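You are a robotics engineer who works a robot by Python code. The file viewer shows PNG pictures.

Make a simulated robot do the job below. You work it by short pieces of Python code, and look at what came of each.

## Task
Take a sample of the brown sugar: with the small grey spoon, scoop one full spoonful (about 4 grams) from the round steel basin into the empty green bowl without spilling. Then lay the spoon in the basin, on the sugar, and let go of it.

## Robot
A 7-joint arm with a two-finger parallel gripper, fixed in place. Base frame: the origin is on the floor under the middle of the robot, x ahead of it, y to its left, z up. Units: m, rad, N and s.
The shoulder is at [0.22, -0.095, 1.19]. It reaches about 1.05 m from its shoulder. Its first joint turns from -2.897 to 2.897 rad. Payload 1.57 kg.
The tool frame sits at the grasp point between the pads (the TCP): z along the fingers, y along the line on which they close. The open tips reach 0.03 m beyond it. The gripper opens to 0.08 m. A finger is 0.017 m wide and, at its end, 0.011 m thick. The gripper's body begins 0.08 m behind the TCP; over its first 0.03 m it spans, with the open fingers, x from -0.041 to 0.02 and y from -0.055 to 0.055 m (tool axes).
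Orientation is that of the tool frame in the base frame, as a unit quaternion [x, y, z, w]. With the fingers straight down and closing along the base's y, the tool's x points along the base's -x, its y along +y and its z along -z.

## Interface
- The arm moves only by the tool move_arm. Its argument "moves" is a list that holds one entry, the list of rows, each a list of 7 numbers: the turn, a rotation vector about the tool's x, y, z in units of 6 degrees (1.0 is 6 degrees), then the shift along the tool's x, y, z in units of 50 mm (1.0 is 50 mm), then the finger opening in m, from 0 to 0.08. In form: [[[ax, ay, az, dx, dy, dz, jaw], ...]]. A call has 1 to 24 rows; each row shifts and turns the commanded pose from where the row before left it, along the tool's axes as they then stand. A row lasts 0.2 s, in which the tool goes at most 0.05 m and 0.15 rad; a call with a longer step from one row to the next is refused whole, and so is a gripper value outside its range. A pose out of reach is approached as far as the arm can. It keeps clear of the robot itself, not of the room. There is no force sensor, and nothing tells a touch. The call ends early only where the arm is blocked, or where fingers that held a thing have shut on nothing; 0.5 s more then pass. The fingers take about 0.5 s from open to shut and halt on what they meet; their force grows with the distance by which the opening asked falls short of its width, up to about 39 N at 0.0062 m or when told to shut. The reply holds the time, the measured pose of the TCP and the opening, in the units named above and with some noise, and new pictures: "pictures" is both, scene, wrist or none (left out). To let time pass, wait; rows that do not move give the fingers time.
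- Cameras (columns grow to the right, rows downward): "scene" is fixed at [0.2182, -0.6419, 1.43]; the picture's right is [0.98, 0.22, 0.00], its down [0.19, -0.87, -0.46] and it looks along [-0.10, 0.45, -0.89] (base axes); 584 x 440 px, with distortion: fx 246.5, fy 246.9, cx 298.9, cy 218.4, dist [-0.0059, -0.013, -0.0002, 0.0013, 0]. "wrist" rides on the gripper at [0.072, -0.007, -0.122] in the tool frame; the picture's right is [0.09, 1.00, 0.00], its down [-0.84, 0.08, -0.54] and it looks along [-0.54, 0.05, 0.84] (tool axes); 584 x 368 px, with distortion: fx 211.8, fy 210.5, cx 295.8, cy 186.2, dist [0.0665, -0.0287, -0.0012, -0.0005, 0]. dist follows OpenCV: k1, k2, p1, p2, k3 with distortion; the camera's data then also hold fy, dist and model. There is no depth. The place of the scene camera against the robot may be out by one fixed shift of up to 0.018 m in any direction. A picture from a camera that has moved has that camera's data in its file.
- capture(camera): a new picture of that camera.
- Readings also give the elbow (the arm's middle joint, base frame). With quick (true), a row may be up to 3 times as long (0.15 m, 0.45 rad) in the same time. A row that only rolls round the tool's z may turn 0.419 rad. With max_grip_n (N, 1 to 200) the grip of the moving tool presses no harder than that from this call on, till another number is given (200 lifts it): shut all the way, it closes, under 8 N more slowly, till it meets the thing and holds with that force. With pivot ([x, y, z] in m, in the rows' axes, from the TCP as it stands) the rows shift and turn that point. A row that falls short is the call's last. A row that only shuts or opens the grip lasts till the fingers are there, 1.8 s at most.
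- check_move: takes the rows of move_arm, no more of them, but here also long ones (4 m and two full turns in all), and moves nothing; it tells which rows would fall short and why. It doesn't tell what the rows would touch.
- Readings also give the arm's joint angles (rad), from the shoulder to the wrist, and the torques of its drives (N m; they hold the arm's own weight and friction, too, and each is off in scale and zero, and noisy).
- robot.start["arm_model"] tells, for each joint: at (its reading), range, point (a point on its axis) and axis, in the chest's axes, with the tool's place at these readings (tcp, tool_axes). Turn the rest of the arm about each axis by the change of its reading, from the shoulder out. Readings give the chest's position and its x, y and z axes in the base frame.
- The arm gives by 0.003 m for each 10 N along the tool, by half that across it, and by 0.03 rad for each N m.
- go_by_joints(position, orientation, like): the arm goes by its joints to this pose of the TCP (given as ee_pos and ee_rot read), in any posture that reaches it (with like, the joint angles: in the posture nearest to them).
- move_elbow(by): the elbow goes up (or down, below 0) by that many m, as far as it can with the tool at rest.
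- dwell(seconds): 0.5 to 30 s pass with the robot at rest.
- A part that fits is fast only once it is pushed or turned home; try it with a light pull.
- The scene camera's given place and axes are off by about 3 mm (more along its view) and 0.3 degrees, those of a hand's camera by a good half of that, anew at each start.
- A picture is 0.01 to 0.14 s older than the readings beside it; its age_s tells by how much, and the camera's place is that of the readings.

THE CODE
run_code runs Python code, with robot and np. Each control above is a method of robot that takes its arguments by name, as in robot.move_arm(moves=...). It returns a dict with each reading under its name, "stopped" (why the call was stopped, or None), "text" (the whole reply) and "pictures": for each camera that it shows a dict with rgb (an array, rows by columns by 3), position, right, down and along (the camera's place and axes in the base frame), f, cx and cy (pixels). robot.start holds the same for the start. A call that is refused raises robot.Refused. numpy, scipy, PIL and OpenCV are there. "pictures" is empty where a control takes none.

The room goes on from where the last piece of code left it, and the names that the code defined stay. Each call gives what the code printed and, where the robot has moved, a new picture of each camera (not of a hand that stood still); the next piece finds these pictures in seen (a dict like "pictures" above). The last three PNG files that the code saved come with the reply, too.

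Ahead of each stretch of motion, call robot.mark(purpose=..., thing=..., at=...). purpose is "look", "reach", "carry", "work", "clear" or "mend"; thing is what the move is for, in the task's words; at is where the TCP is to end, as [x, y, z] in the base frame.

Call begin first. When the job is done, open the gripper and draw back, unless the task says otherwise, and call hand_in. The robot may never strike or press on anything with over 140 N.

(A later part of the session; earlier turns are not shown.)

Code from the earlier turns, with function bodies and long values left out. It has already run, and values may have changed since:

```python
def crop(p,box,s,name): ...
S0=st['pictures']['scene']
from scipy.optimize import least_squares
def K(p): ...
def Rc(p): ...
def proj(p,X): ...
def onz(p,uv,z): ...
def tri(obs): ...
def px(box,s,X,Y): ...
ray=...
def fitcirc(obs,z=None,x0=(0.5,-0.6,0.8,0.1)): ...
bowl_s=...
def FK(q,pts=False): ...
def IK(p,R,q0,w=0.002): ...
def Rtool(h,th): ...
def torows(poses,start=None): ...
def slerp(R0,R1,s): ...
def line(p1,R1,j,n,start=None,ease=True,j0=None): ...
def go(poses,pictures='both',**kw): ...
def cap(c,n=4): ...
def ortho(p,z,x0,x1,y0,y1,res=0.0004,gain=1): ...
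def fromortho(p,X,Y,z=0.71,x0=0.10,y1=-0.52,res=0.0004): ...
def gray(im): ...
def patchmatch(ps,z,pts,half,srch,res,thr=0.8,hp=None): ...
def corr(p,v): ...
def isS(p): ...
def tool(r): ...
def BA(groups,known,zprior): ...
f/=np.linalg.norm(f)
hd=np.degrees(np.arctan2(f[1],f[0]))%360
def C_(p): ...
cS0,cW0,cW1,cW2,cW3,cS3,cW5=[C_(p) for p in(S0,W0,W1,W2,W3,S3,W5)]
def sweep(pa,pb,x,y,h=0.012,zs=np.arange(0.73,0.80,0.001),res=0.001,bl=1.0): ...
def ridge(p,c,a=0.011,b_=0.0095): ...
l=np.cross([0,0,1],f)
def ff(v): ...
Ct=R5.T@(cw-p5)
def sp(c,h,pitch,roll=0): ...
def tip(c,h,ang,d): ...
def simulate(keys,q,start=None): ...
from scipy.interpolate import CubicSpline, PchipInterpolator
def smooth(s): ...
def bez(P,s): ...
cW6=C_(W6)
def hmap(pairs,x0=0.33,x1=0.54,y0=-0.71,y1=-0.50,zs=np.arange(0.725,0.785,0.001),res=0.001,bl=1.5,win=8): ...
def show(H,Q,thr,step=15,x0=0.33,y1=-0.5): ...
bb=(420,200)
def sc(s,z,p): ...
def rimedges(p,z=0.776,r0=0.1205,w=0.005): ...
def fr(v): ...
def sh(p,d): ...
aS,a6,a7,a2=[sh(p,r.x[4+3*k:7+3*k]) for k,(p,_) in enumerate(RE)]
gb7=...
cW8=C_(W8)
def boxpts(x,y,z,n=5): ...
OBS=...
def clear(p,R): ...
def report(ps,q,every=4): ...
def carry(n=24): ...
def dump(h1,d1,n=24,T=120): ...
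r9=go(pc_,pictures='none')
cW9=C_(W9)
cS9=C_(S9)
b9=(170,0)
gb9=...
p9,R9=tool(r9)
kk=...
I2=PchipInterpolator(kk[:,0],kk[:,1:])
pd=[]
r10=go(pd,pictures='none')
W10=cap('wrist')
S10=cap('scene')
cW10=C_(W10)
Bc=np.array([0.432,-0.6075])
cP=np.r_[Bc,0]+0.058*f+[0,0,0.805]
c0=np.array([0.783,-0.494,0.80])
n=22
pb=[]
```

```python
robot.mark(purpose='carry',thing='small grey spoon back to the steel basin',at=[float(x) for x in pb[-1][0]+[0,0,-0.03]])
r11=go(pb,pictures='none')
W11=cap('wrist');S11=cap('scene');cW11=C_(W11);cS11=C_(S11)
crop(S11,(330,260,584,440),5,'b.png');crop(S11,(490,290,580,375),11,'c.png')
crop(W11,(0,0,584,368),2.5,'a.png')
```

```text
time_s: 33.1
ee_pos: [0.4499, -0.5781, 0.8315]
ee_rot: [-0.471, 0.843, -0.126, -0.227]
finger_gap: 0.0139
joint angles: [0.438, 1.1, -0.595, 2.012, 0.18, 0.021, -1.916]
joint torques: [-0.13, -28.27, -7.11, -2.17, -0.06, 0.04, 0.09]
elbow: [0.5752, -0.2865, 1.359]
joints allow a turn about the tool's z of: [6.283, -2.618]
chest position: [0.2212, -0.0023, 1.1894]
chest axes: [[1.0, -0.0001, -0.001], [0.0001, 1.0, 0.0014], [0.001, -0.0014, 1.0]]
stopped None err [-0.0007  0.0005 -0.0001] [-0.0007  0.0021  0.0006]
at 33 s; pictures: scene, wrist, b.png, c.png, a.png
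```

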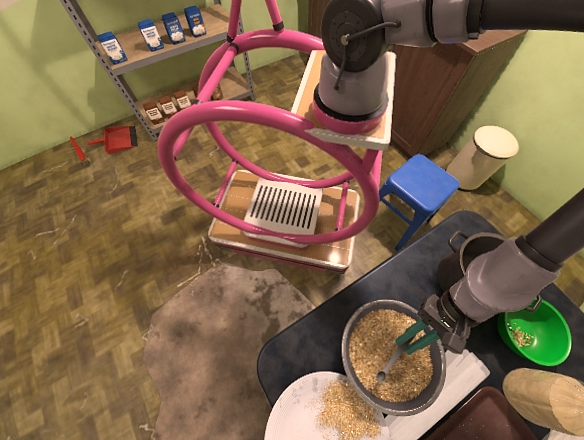

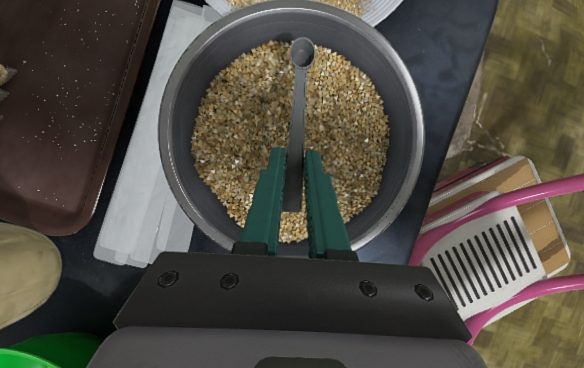

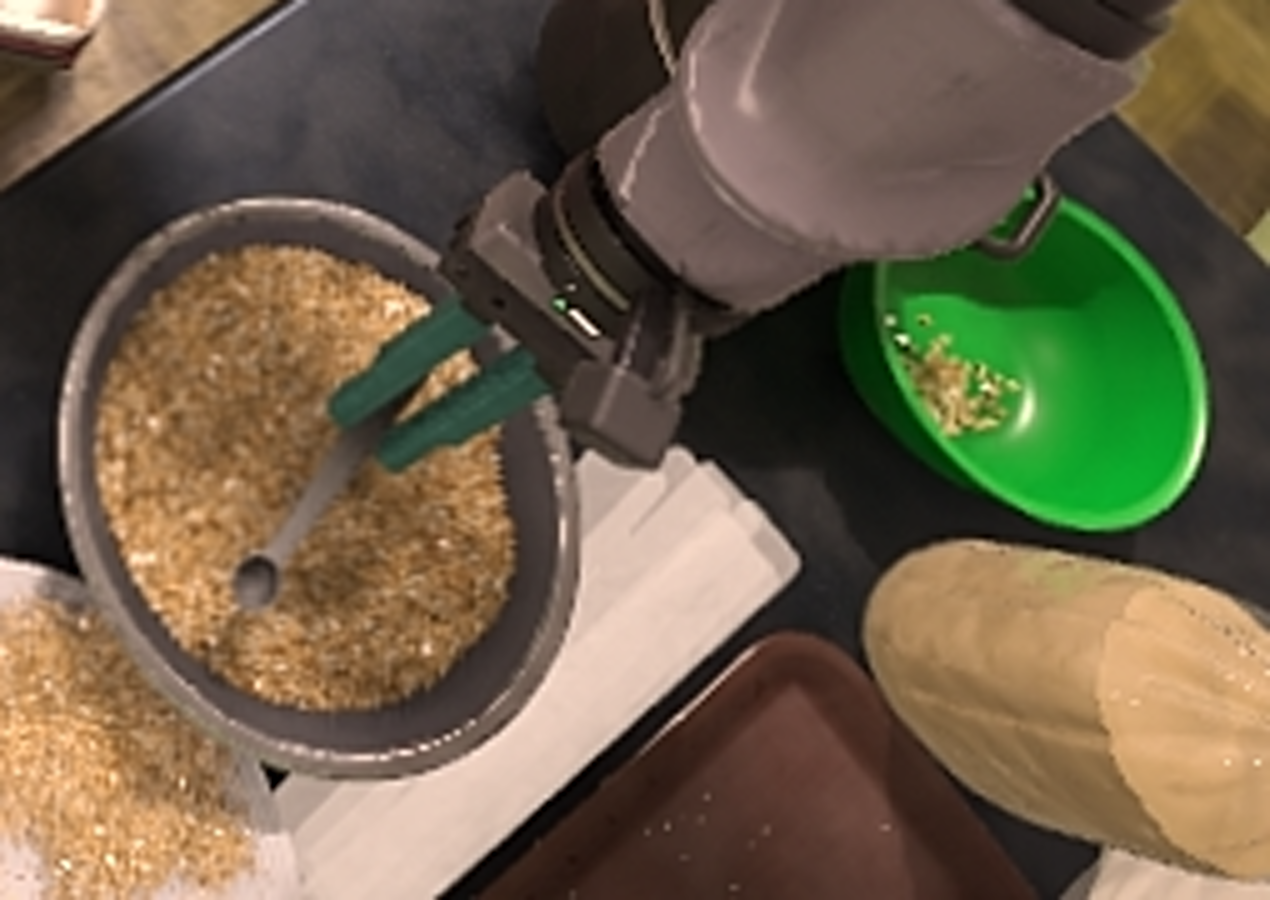

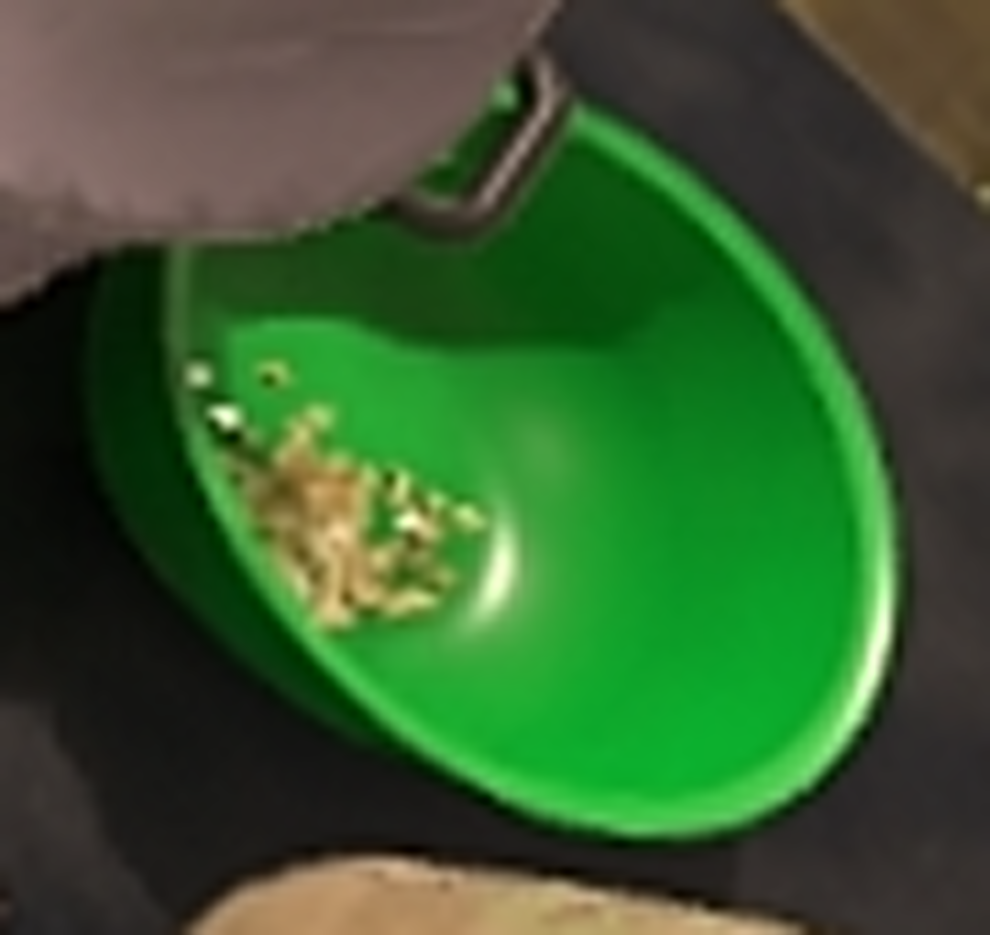

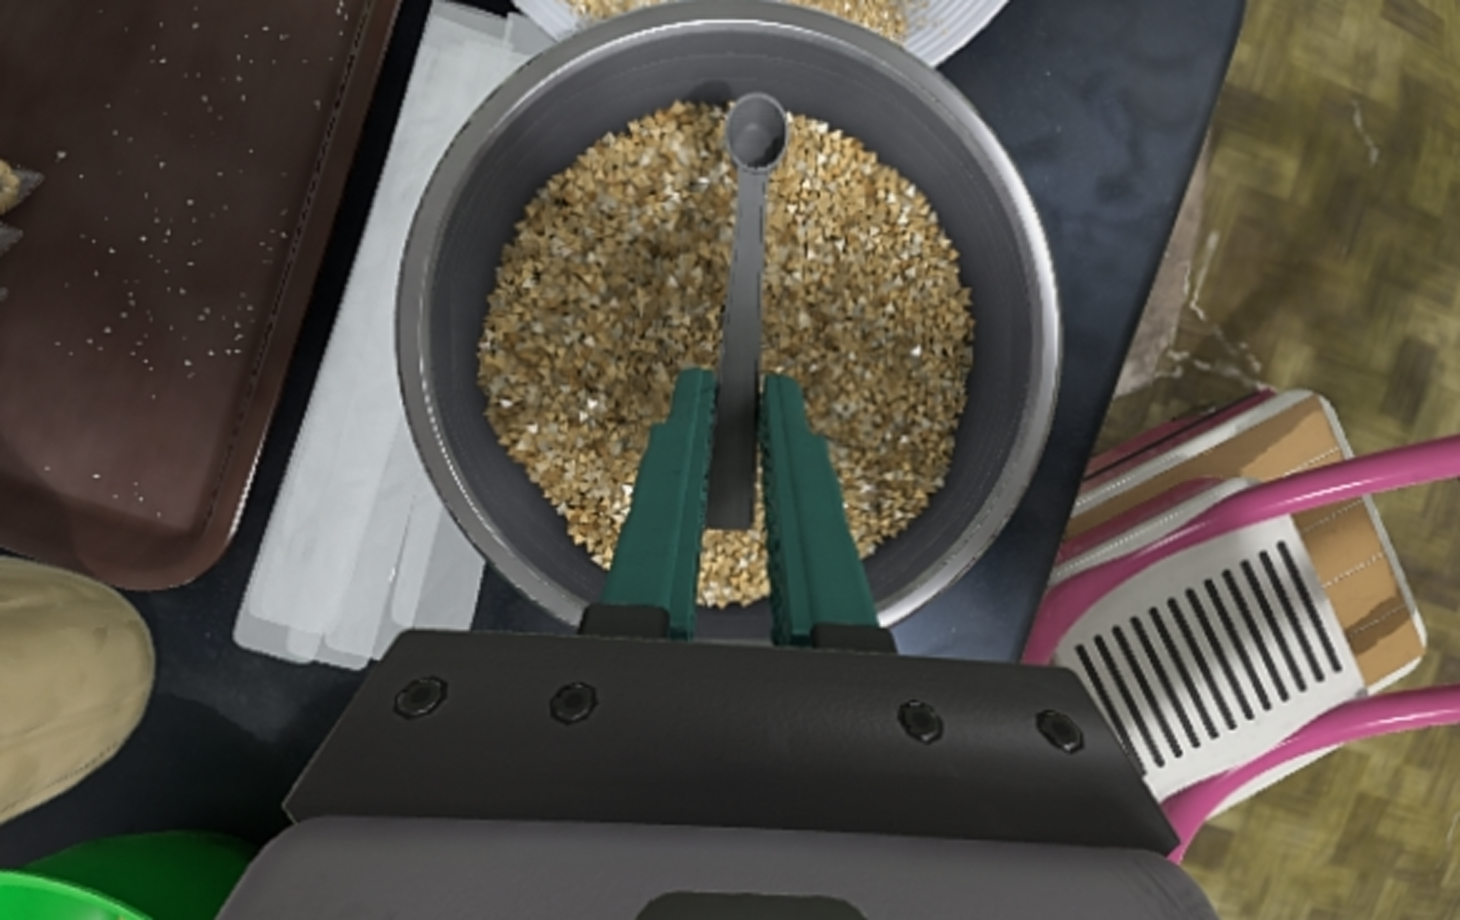

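```python
RE=[(p,rimedges(p)) for p in(cS9,cW8,cW11,cW6)]
RD=[np.array([ray(p,u)[1] for u in e]) for p,e in RE]
r=least_squares(fr,[*Bc,0.777,0.116]+[0]*12,x_scale=0.001,loss='soft_l1');print(r.x)
aS9,a8,a11,a6=[sh(p,r.x[4+3*k:7+3*k]) for k,(p,_) in enumerate(RE)]
maps=[hmap([(a8,a11)],bl=1.0,win=5),hmap([(aS9,a11)],win=6),hmap([(aS9,a8)],win=6),hmap([(a6,a11)],bl=1.0,win=5)]
for s in np.arange(-0.07,0.071,0.02):
    o=[]
    for t in(-0.03,-0.016,0.016,0.03):
        P=np.r_[Bc,0]+s*f+t*l;i=int((P[0]-0.33)*1000);j=int((-0.5-P[1])*1000)
        o.append(' '.join('%3d'%round(H[j,i]*1000) if Q[j,i]>0.45 else '  .' for H,Q in maps))
    print('%5.2f'%s,' | '.join(o))
```

```text
[ 0.432  -0.6076  0.7753  0.1168 -0.0013 -0.0004 -0.0013  0.0007  0.0001  0.0005  0.0004  0.0005  0.0004 -0.0001 -0.0001  0.    ]
-0.07   .   .   .   . |   .   .   .   . |   .   .   .   . |   .   .   .   .
-0.05   .   .   .   . |   .   .   .   . |   .   .   .   . |   .   .   .   .
-0.03   .   .   .   . |   .   . 751   . |   .   .   .   . |   .   .   . 761
-0.01   .   . 756   . |   .   . 758   . |   .   . 749   . | 757 761 758   .
 0.01 757   .   .   . | 761   . 762   . |   .   .   .   . |   .   .   .   .
 0.03 759   . 758   . | 763 764 763   . |   .   .   .   . | 759   .   .   .
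 0.05 754   . 755   . | 759 758 759 761 |   .   .   .   . | 758 755   . 757
 0.07 756 755 755   . | 756   .   .   . | 760 760 760 765 | 758 758 759 763
at 33 s; pictures: none, as the robot has not moved
```

```python
e=sp([cP[0],cP[1],0.7705],hd,0)
robot.mark(purpose='carry',thing='small grey spoon onto the sugar in the steel basin',at=[float(x) for x in e[0]])
r12=go(line(e[0],e[1],0.0,5),pictures='wrist')
up=e[0]-0.08*e[1][:,2]+[0,0,0.075]
robot.mark(purpose='clear',thing='small grey spoon',at=[float(x) for x in up])
r13=go([(e[0],e[1],0.036)],pictures='none')
W13=cap('wrist')
crop(np.hstack([r12['pictures']['wrist']['rgb'][10:240,230:370],W13['rgb'][10:240,230:370]]),(0,0,280,230),4.5,'a.png')
```

```text
time_s: 34.6
ee_pos: [0.4517, -0.5779, 0.7953]
ee_rot: [-0.467, 0.84, -0.135, -0.24]
finger_gap: 0.0139
joint angles: [0.412, 1.204, -0.597, 1.977, 0.218, -0.03, -1.855]
joint torques: [-0.82, -28.39, -7.28, -1.3, -0.15, -0.21, -0.09]
elbow: [0.5925, -0.283, 1.3139]
joints allow a turn about the tool's z of: [6.109, -3.491]
chest position: [0.2213, -0.0022, 1.1894]
chest axes: [[1.0, 0.0, -0.001], [0.0, 1.0, 0.0014], [0.001, -0.0014, 1.0]]
stopped None err [ 0.0006 -0.      0.0014] [-0.001  -0.0025 -0.0025]
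time_s: 36.0
ee_pos: [0.45, -0.5786, 0.7949]
ee_rot: [-0.467, 0.84, -0.133, -0.241]
finger_gap: 0.0358
joint angles: [0.414, 1.206, -0.597, 1.977, 0.218, -0.028, -1.855]
joint torques: [0.42, -28.82, -7.46, -1.41, 0.14, -0.09, 0.05]
elbow: [0.5934, -0.2862, 1.3141]
joints allow a turn about the tool's z of: [6.109, -3.491]
chest position: [0.2213, -0.0023, 1.1894]
chest axes: [[1.0, 0.0, -0.001], [0.0, 1.0, 0.0014], [0.001, -0.0014, 1.0]]
stopped None err [-0.0011 -0.0007  0.001 ] [ 0.0014  0.0011 -0.0038]
at 38 s; pictures: scene, wrist, a.png
```

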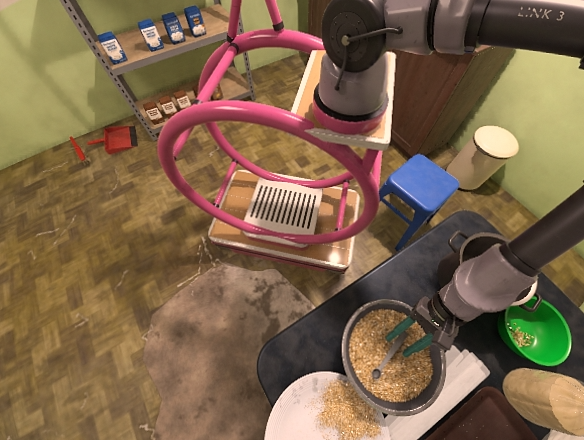

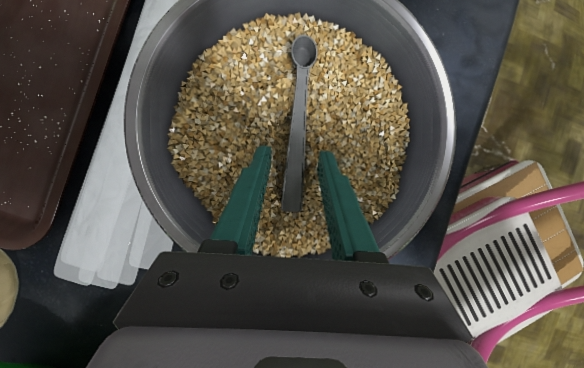

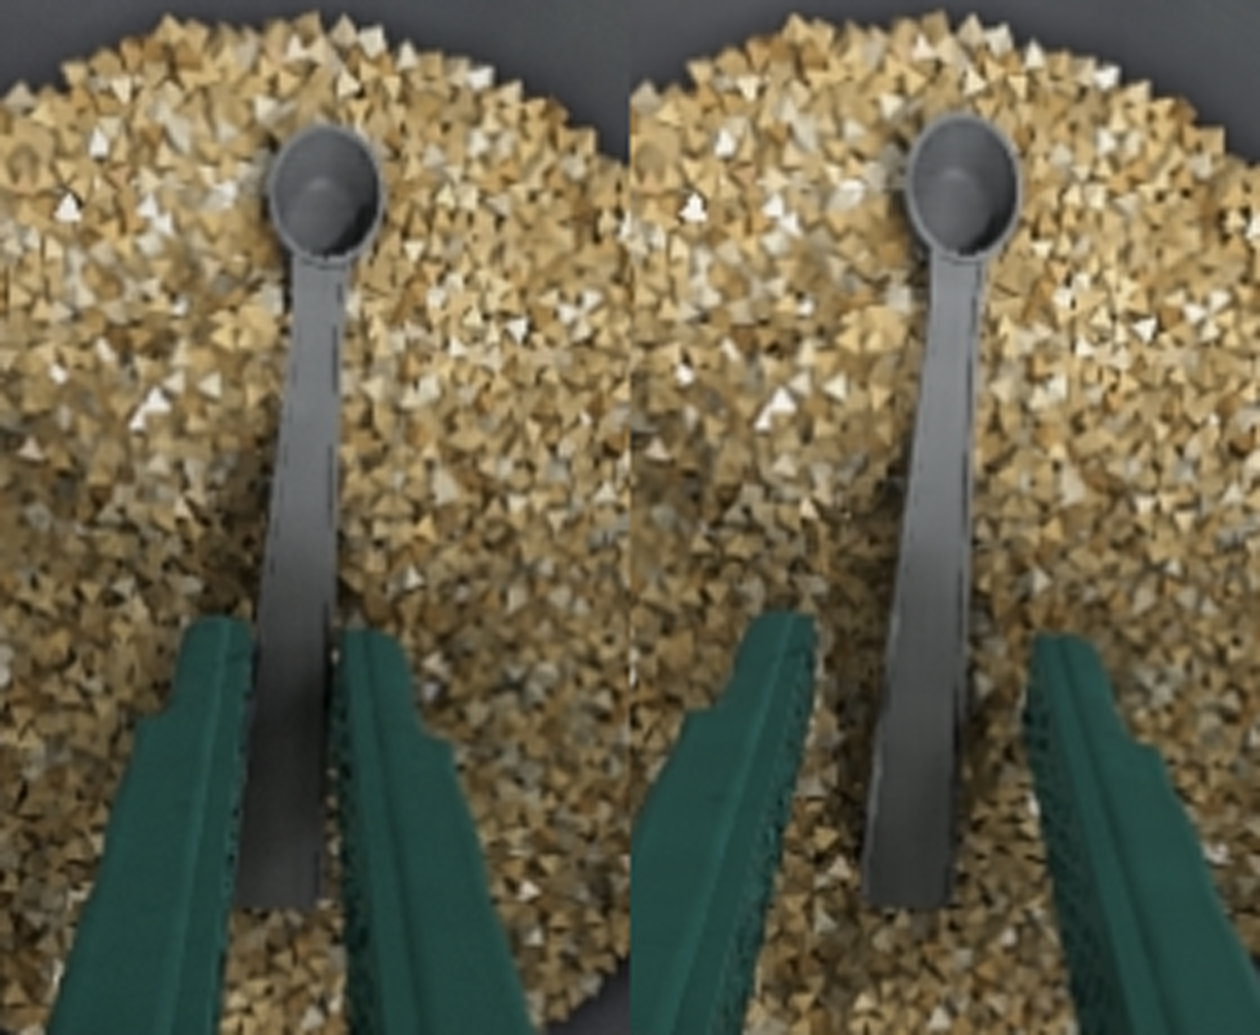

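```python
up=e[0]-0.09*e[1][:,2]+[0,0,0.09]
robot.mark(purpose='clear',thing='small grey spoon',at=[float(x) for x in up])
r14=go(line(up,e[1],0.08,8,j0=0.036),pictures='none')
W14=cap('wrist');S14=cap('scene')
crop(W14,(0,0,584,368),2.5,'a.png')
crop(np.vstack([S0['rgb'][220:440,250:584],S14['rgb'][220:440,250:584]]),(0,0,334,440),3.3,'b.png')
```

```text
time_s: 40.0
ee_pos: [0.4754, -0.5374, 0.9627]
ee_rot: [-0.469, 0.839, -0.134, -0.239]
finger_gap: 0.0798
joint angles: [0.173, 0.867, -0.813, 2.143, 0.161, 0.236, -2.028]
joint torques: [-0.68, -24.11, -6.06, -4.05, -0.01, -0.05, -0.01]
elbow: [0.5583, -0.1867, 1.4492]
joints allow a turn about the tool's z of: [6.283, -2.094]
chest position: [0.2212, -0.0019, 1.1894]
chest axes: [[1.0, -0.0001, -0.001], [0.0001, 1.0, 0.0011], [0.001, -0.0011, 1.0]]
stopped None err [-0.0007 -0.0001  0.0025] [ 0.0023 -0.0022  0.0016]
at 40 s; pictures: scene, wrist, a.png, b.png
```

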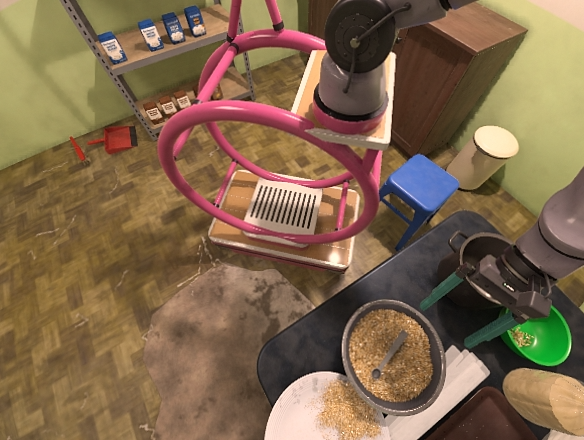

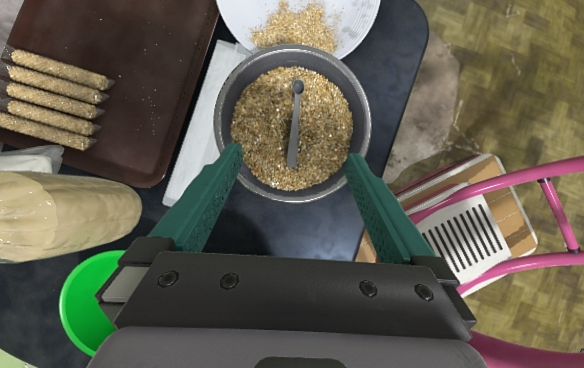

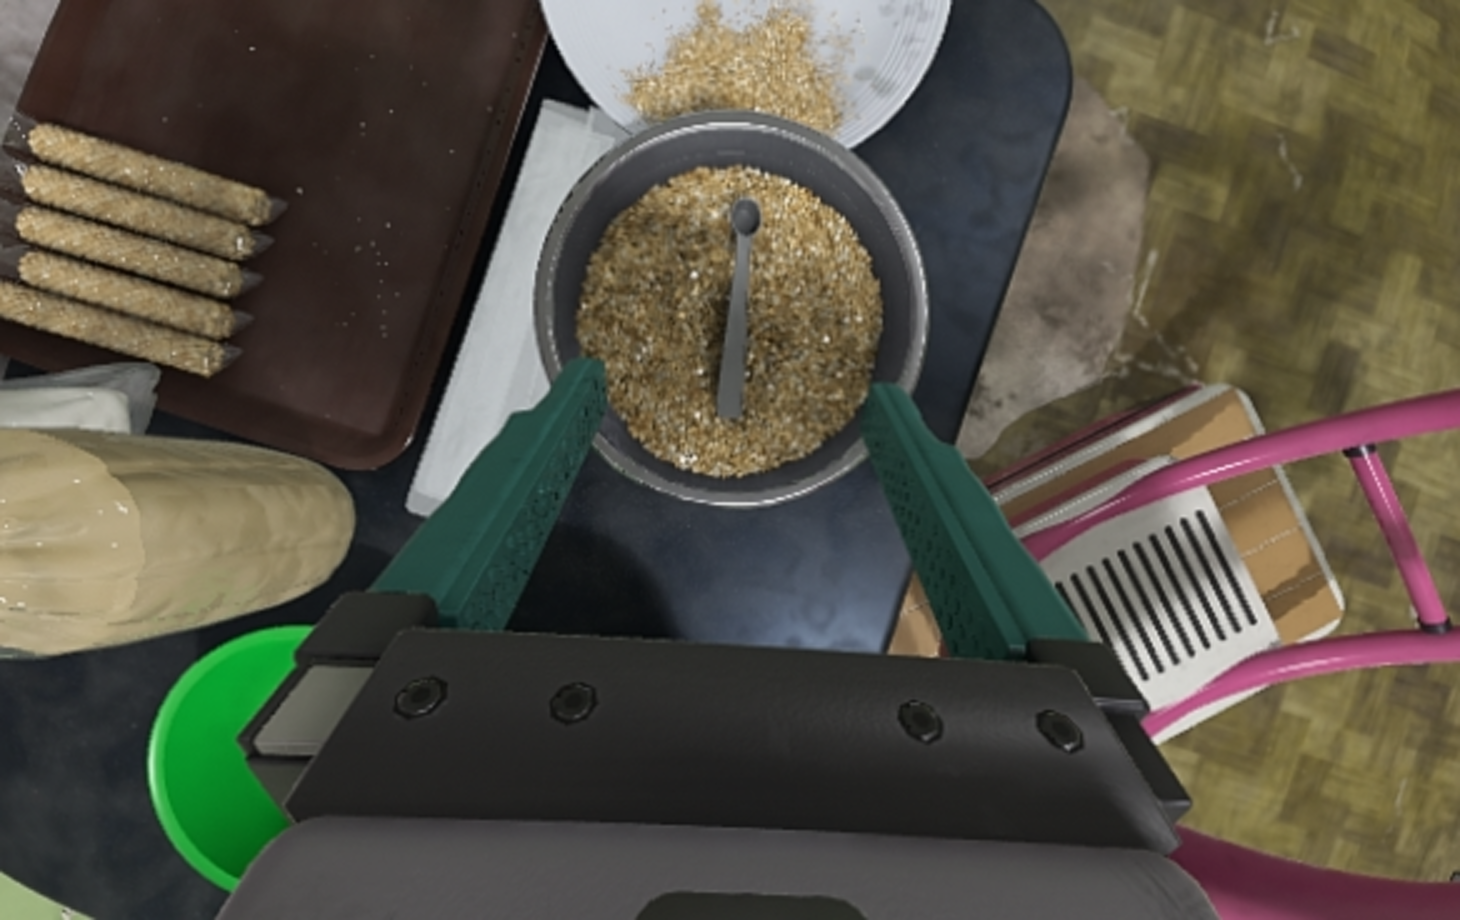

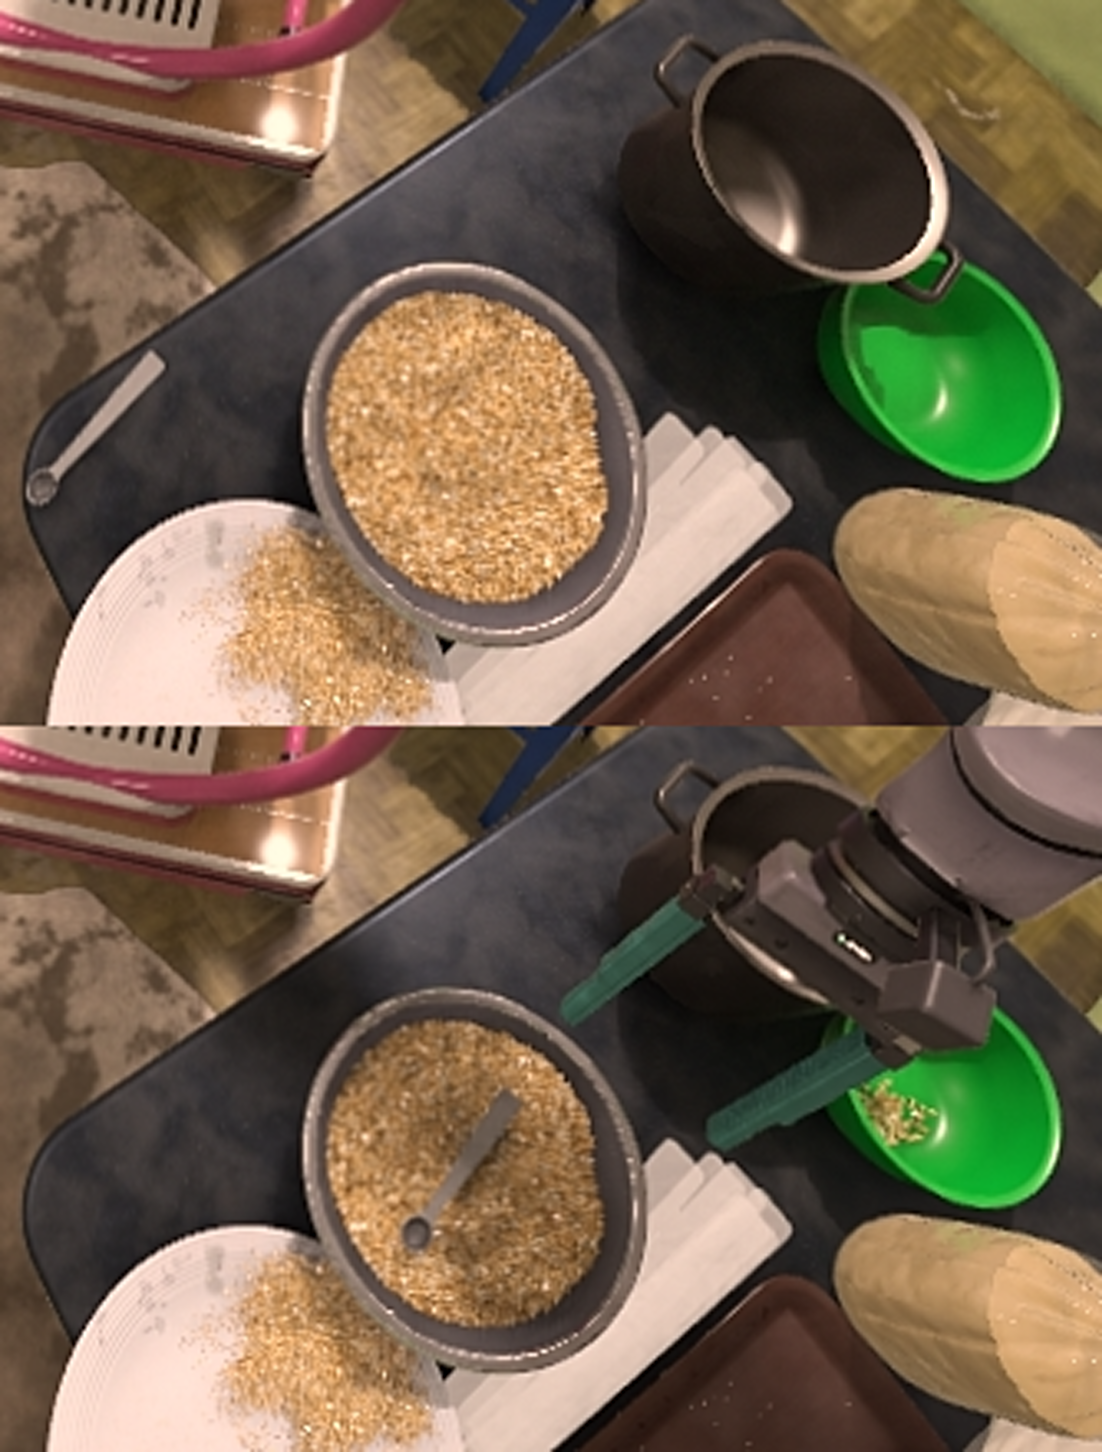

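Request:
hand_in()

```text
Handed in.
```

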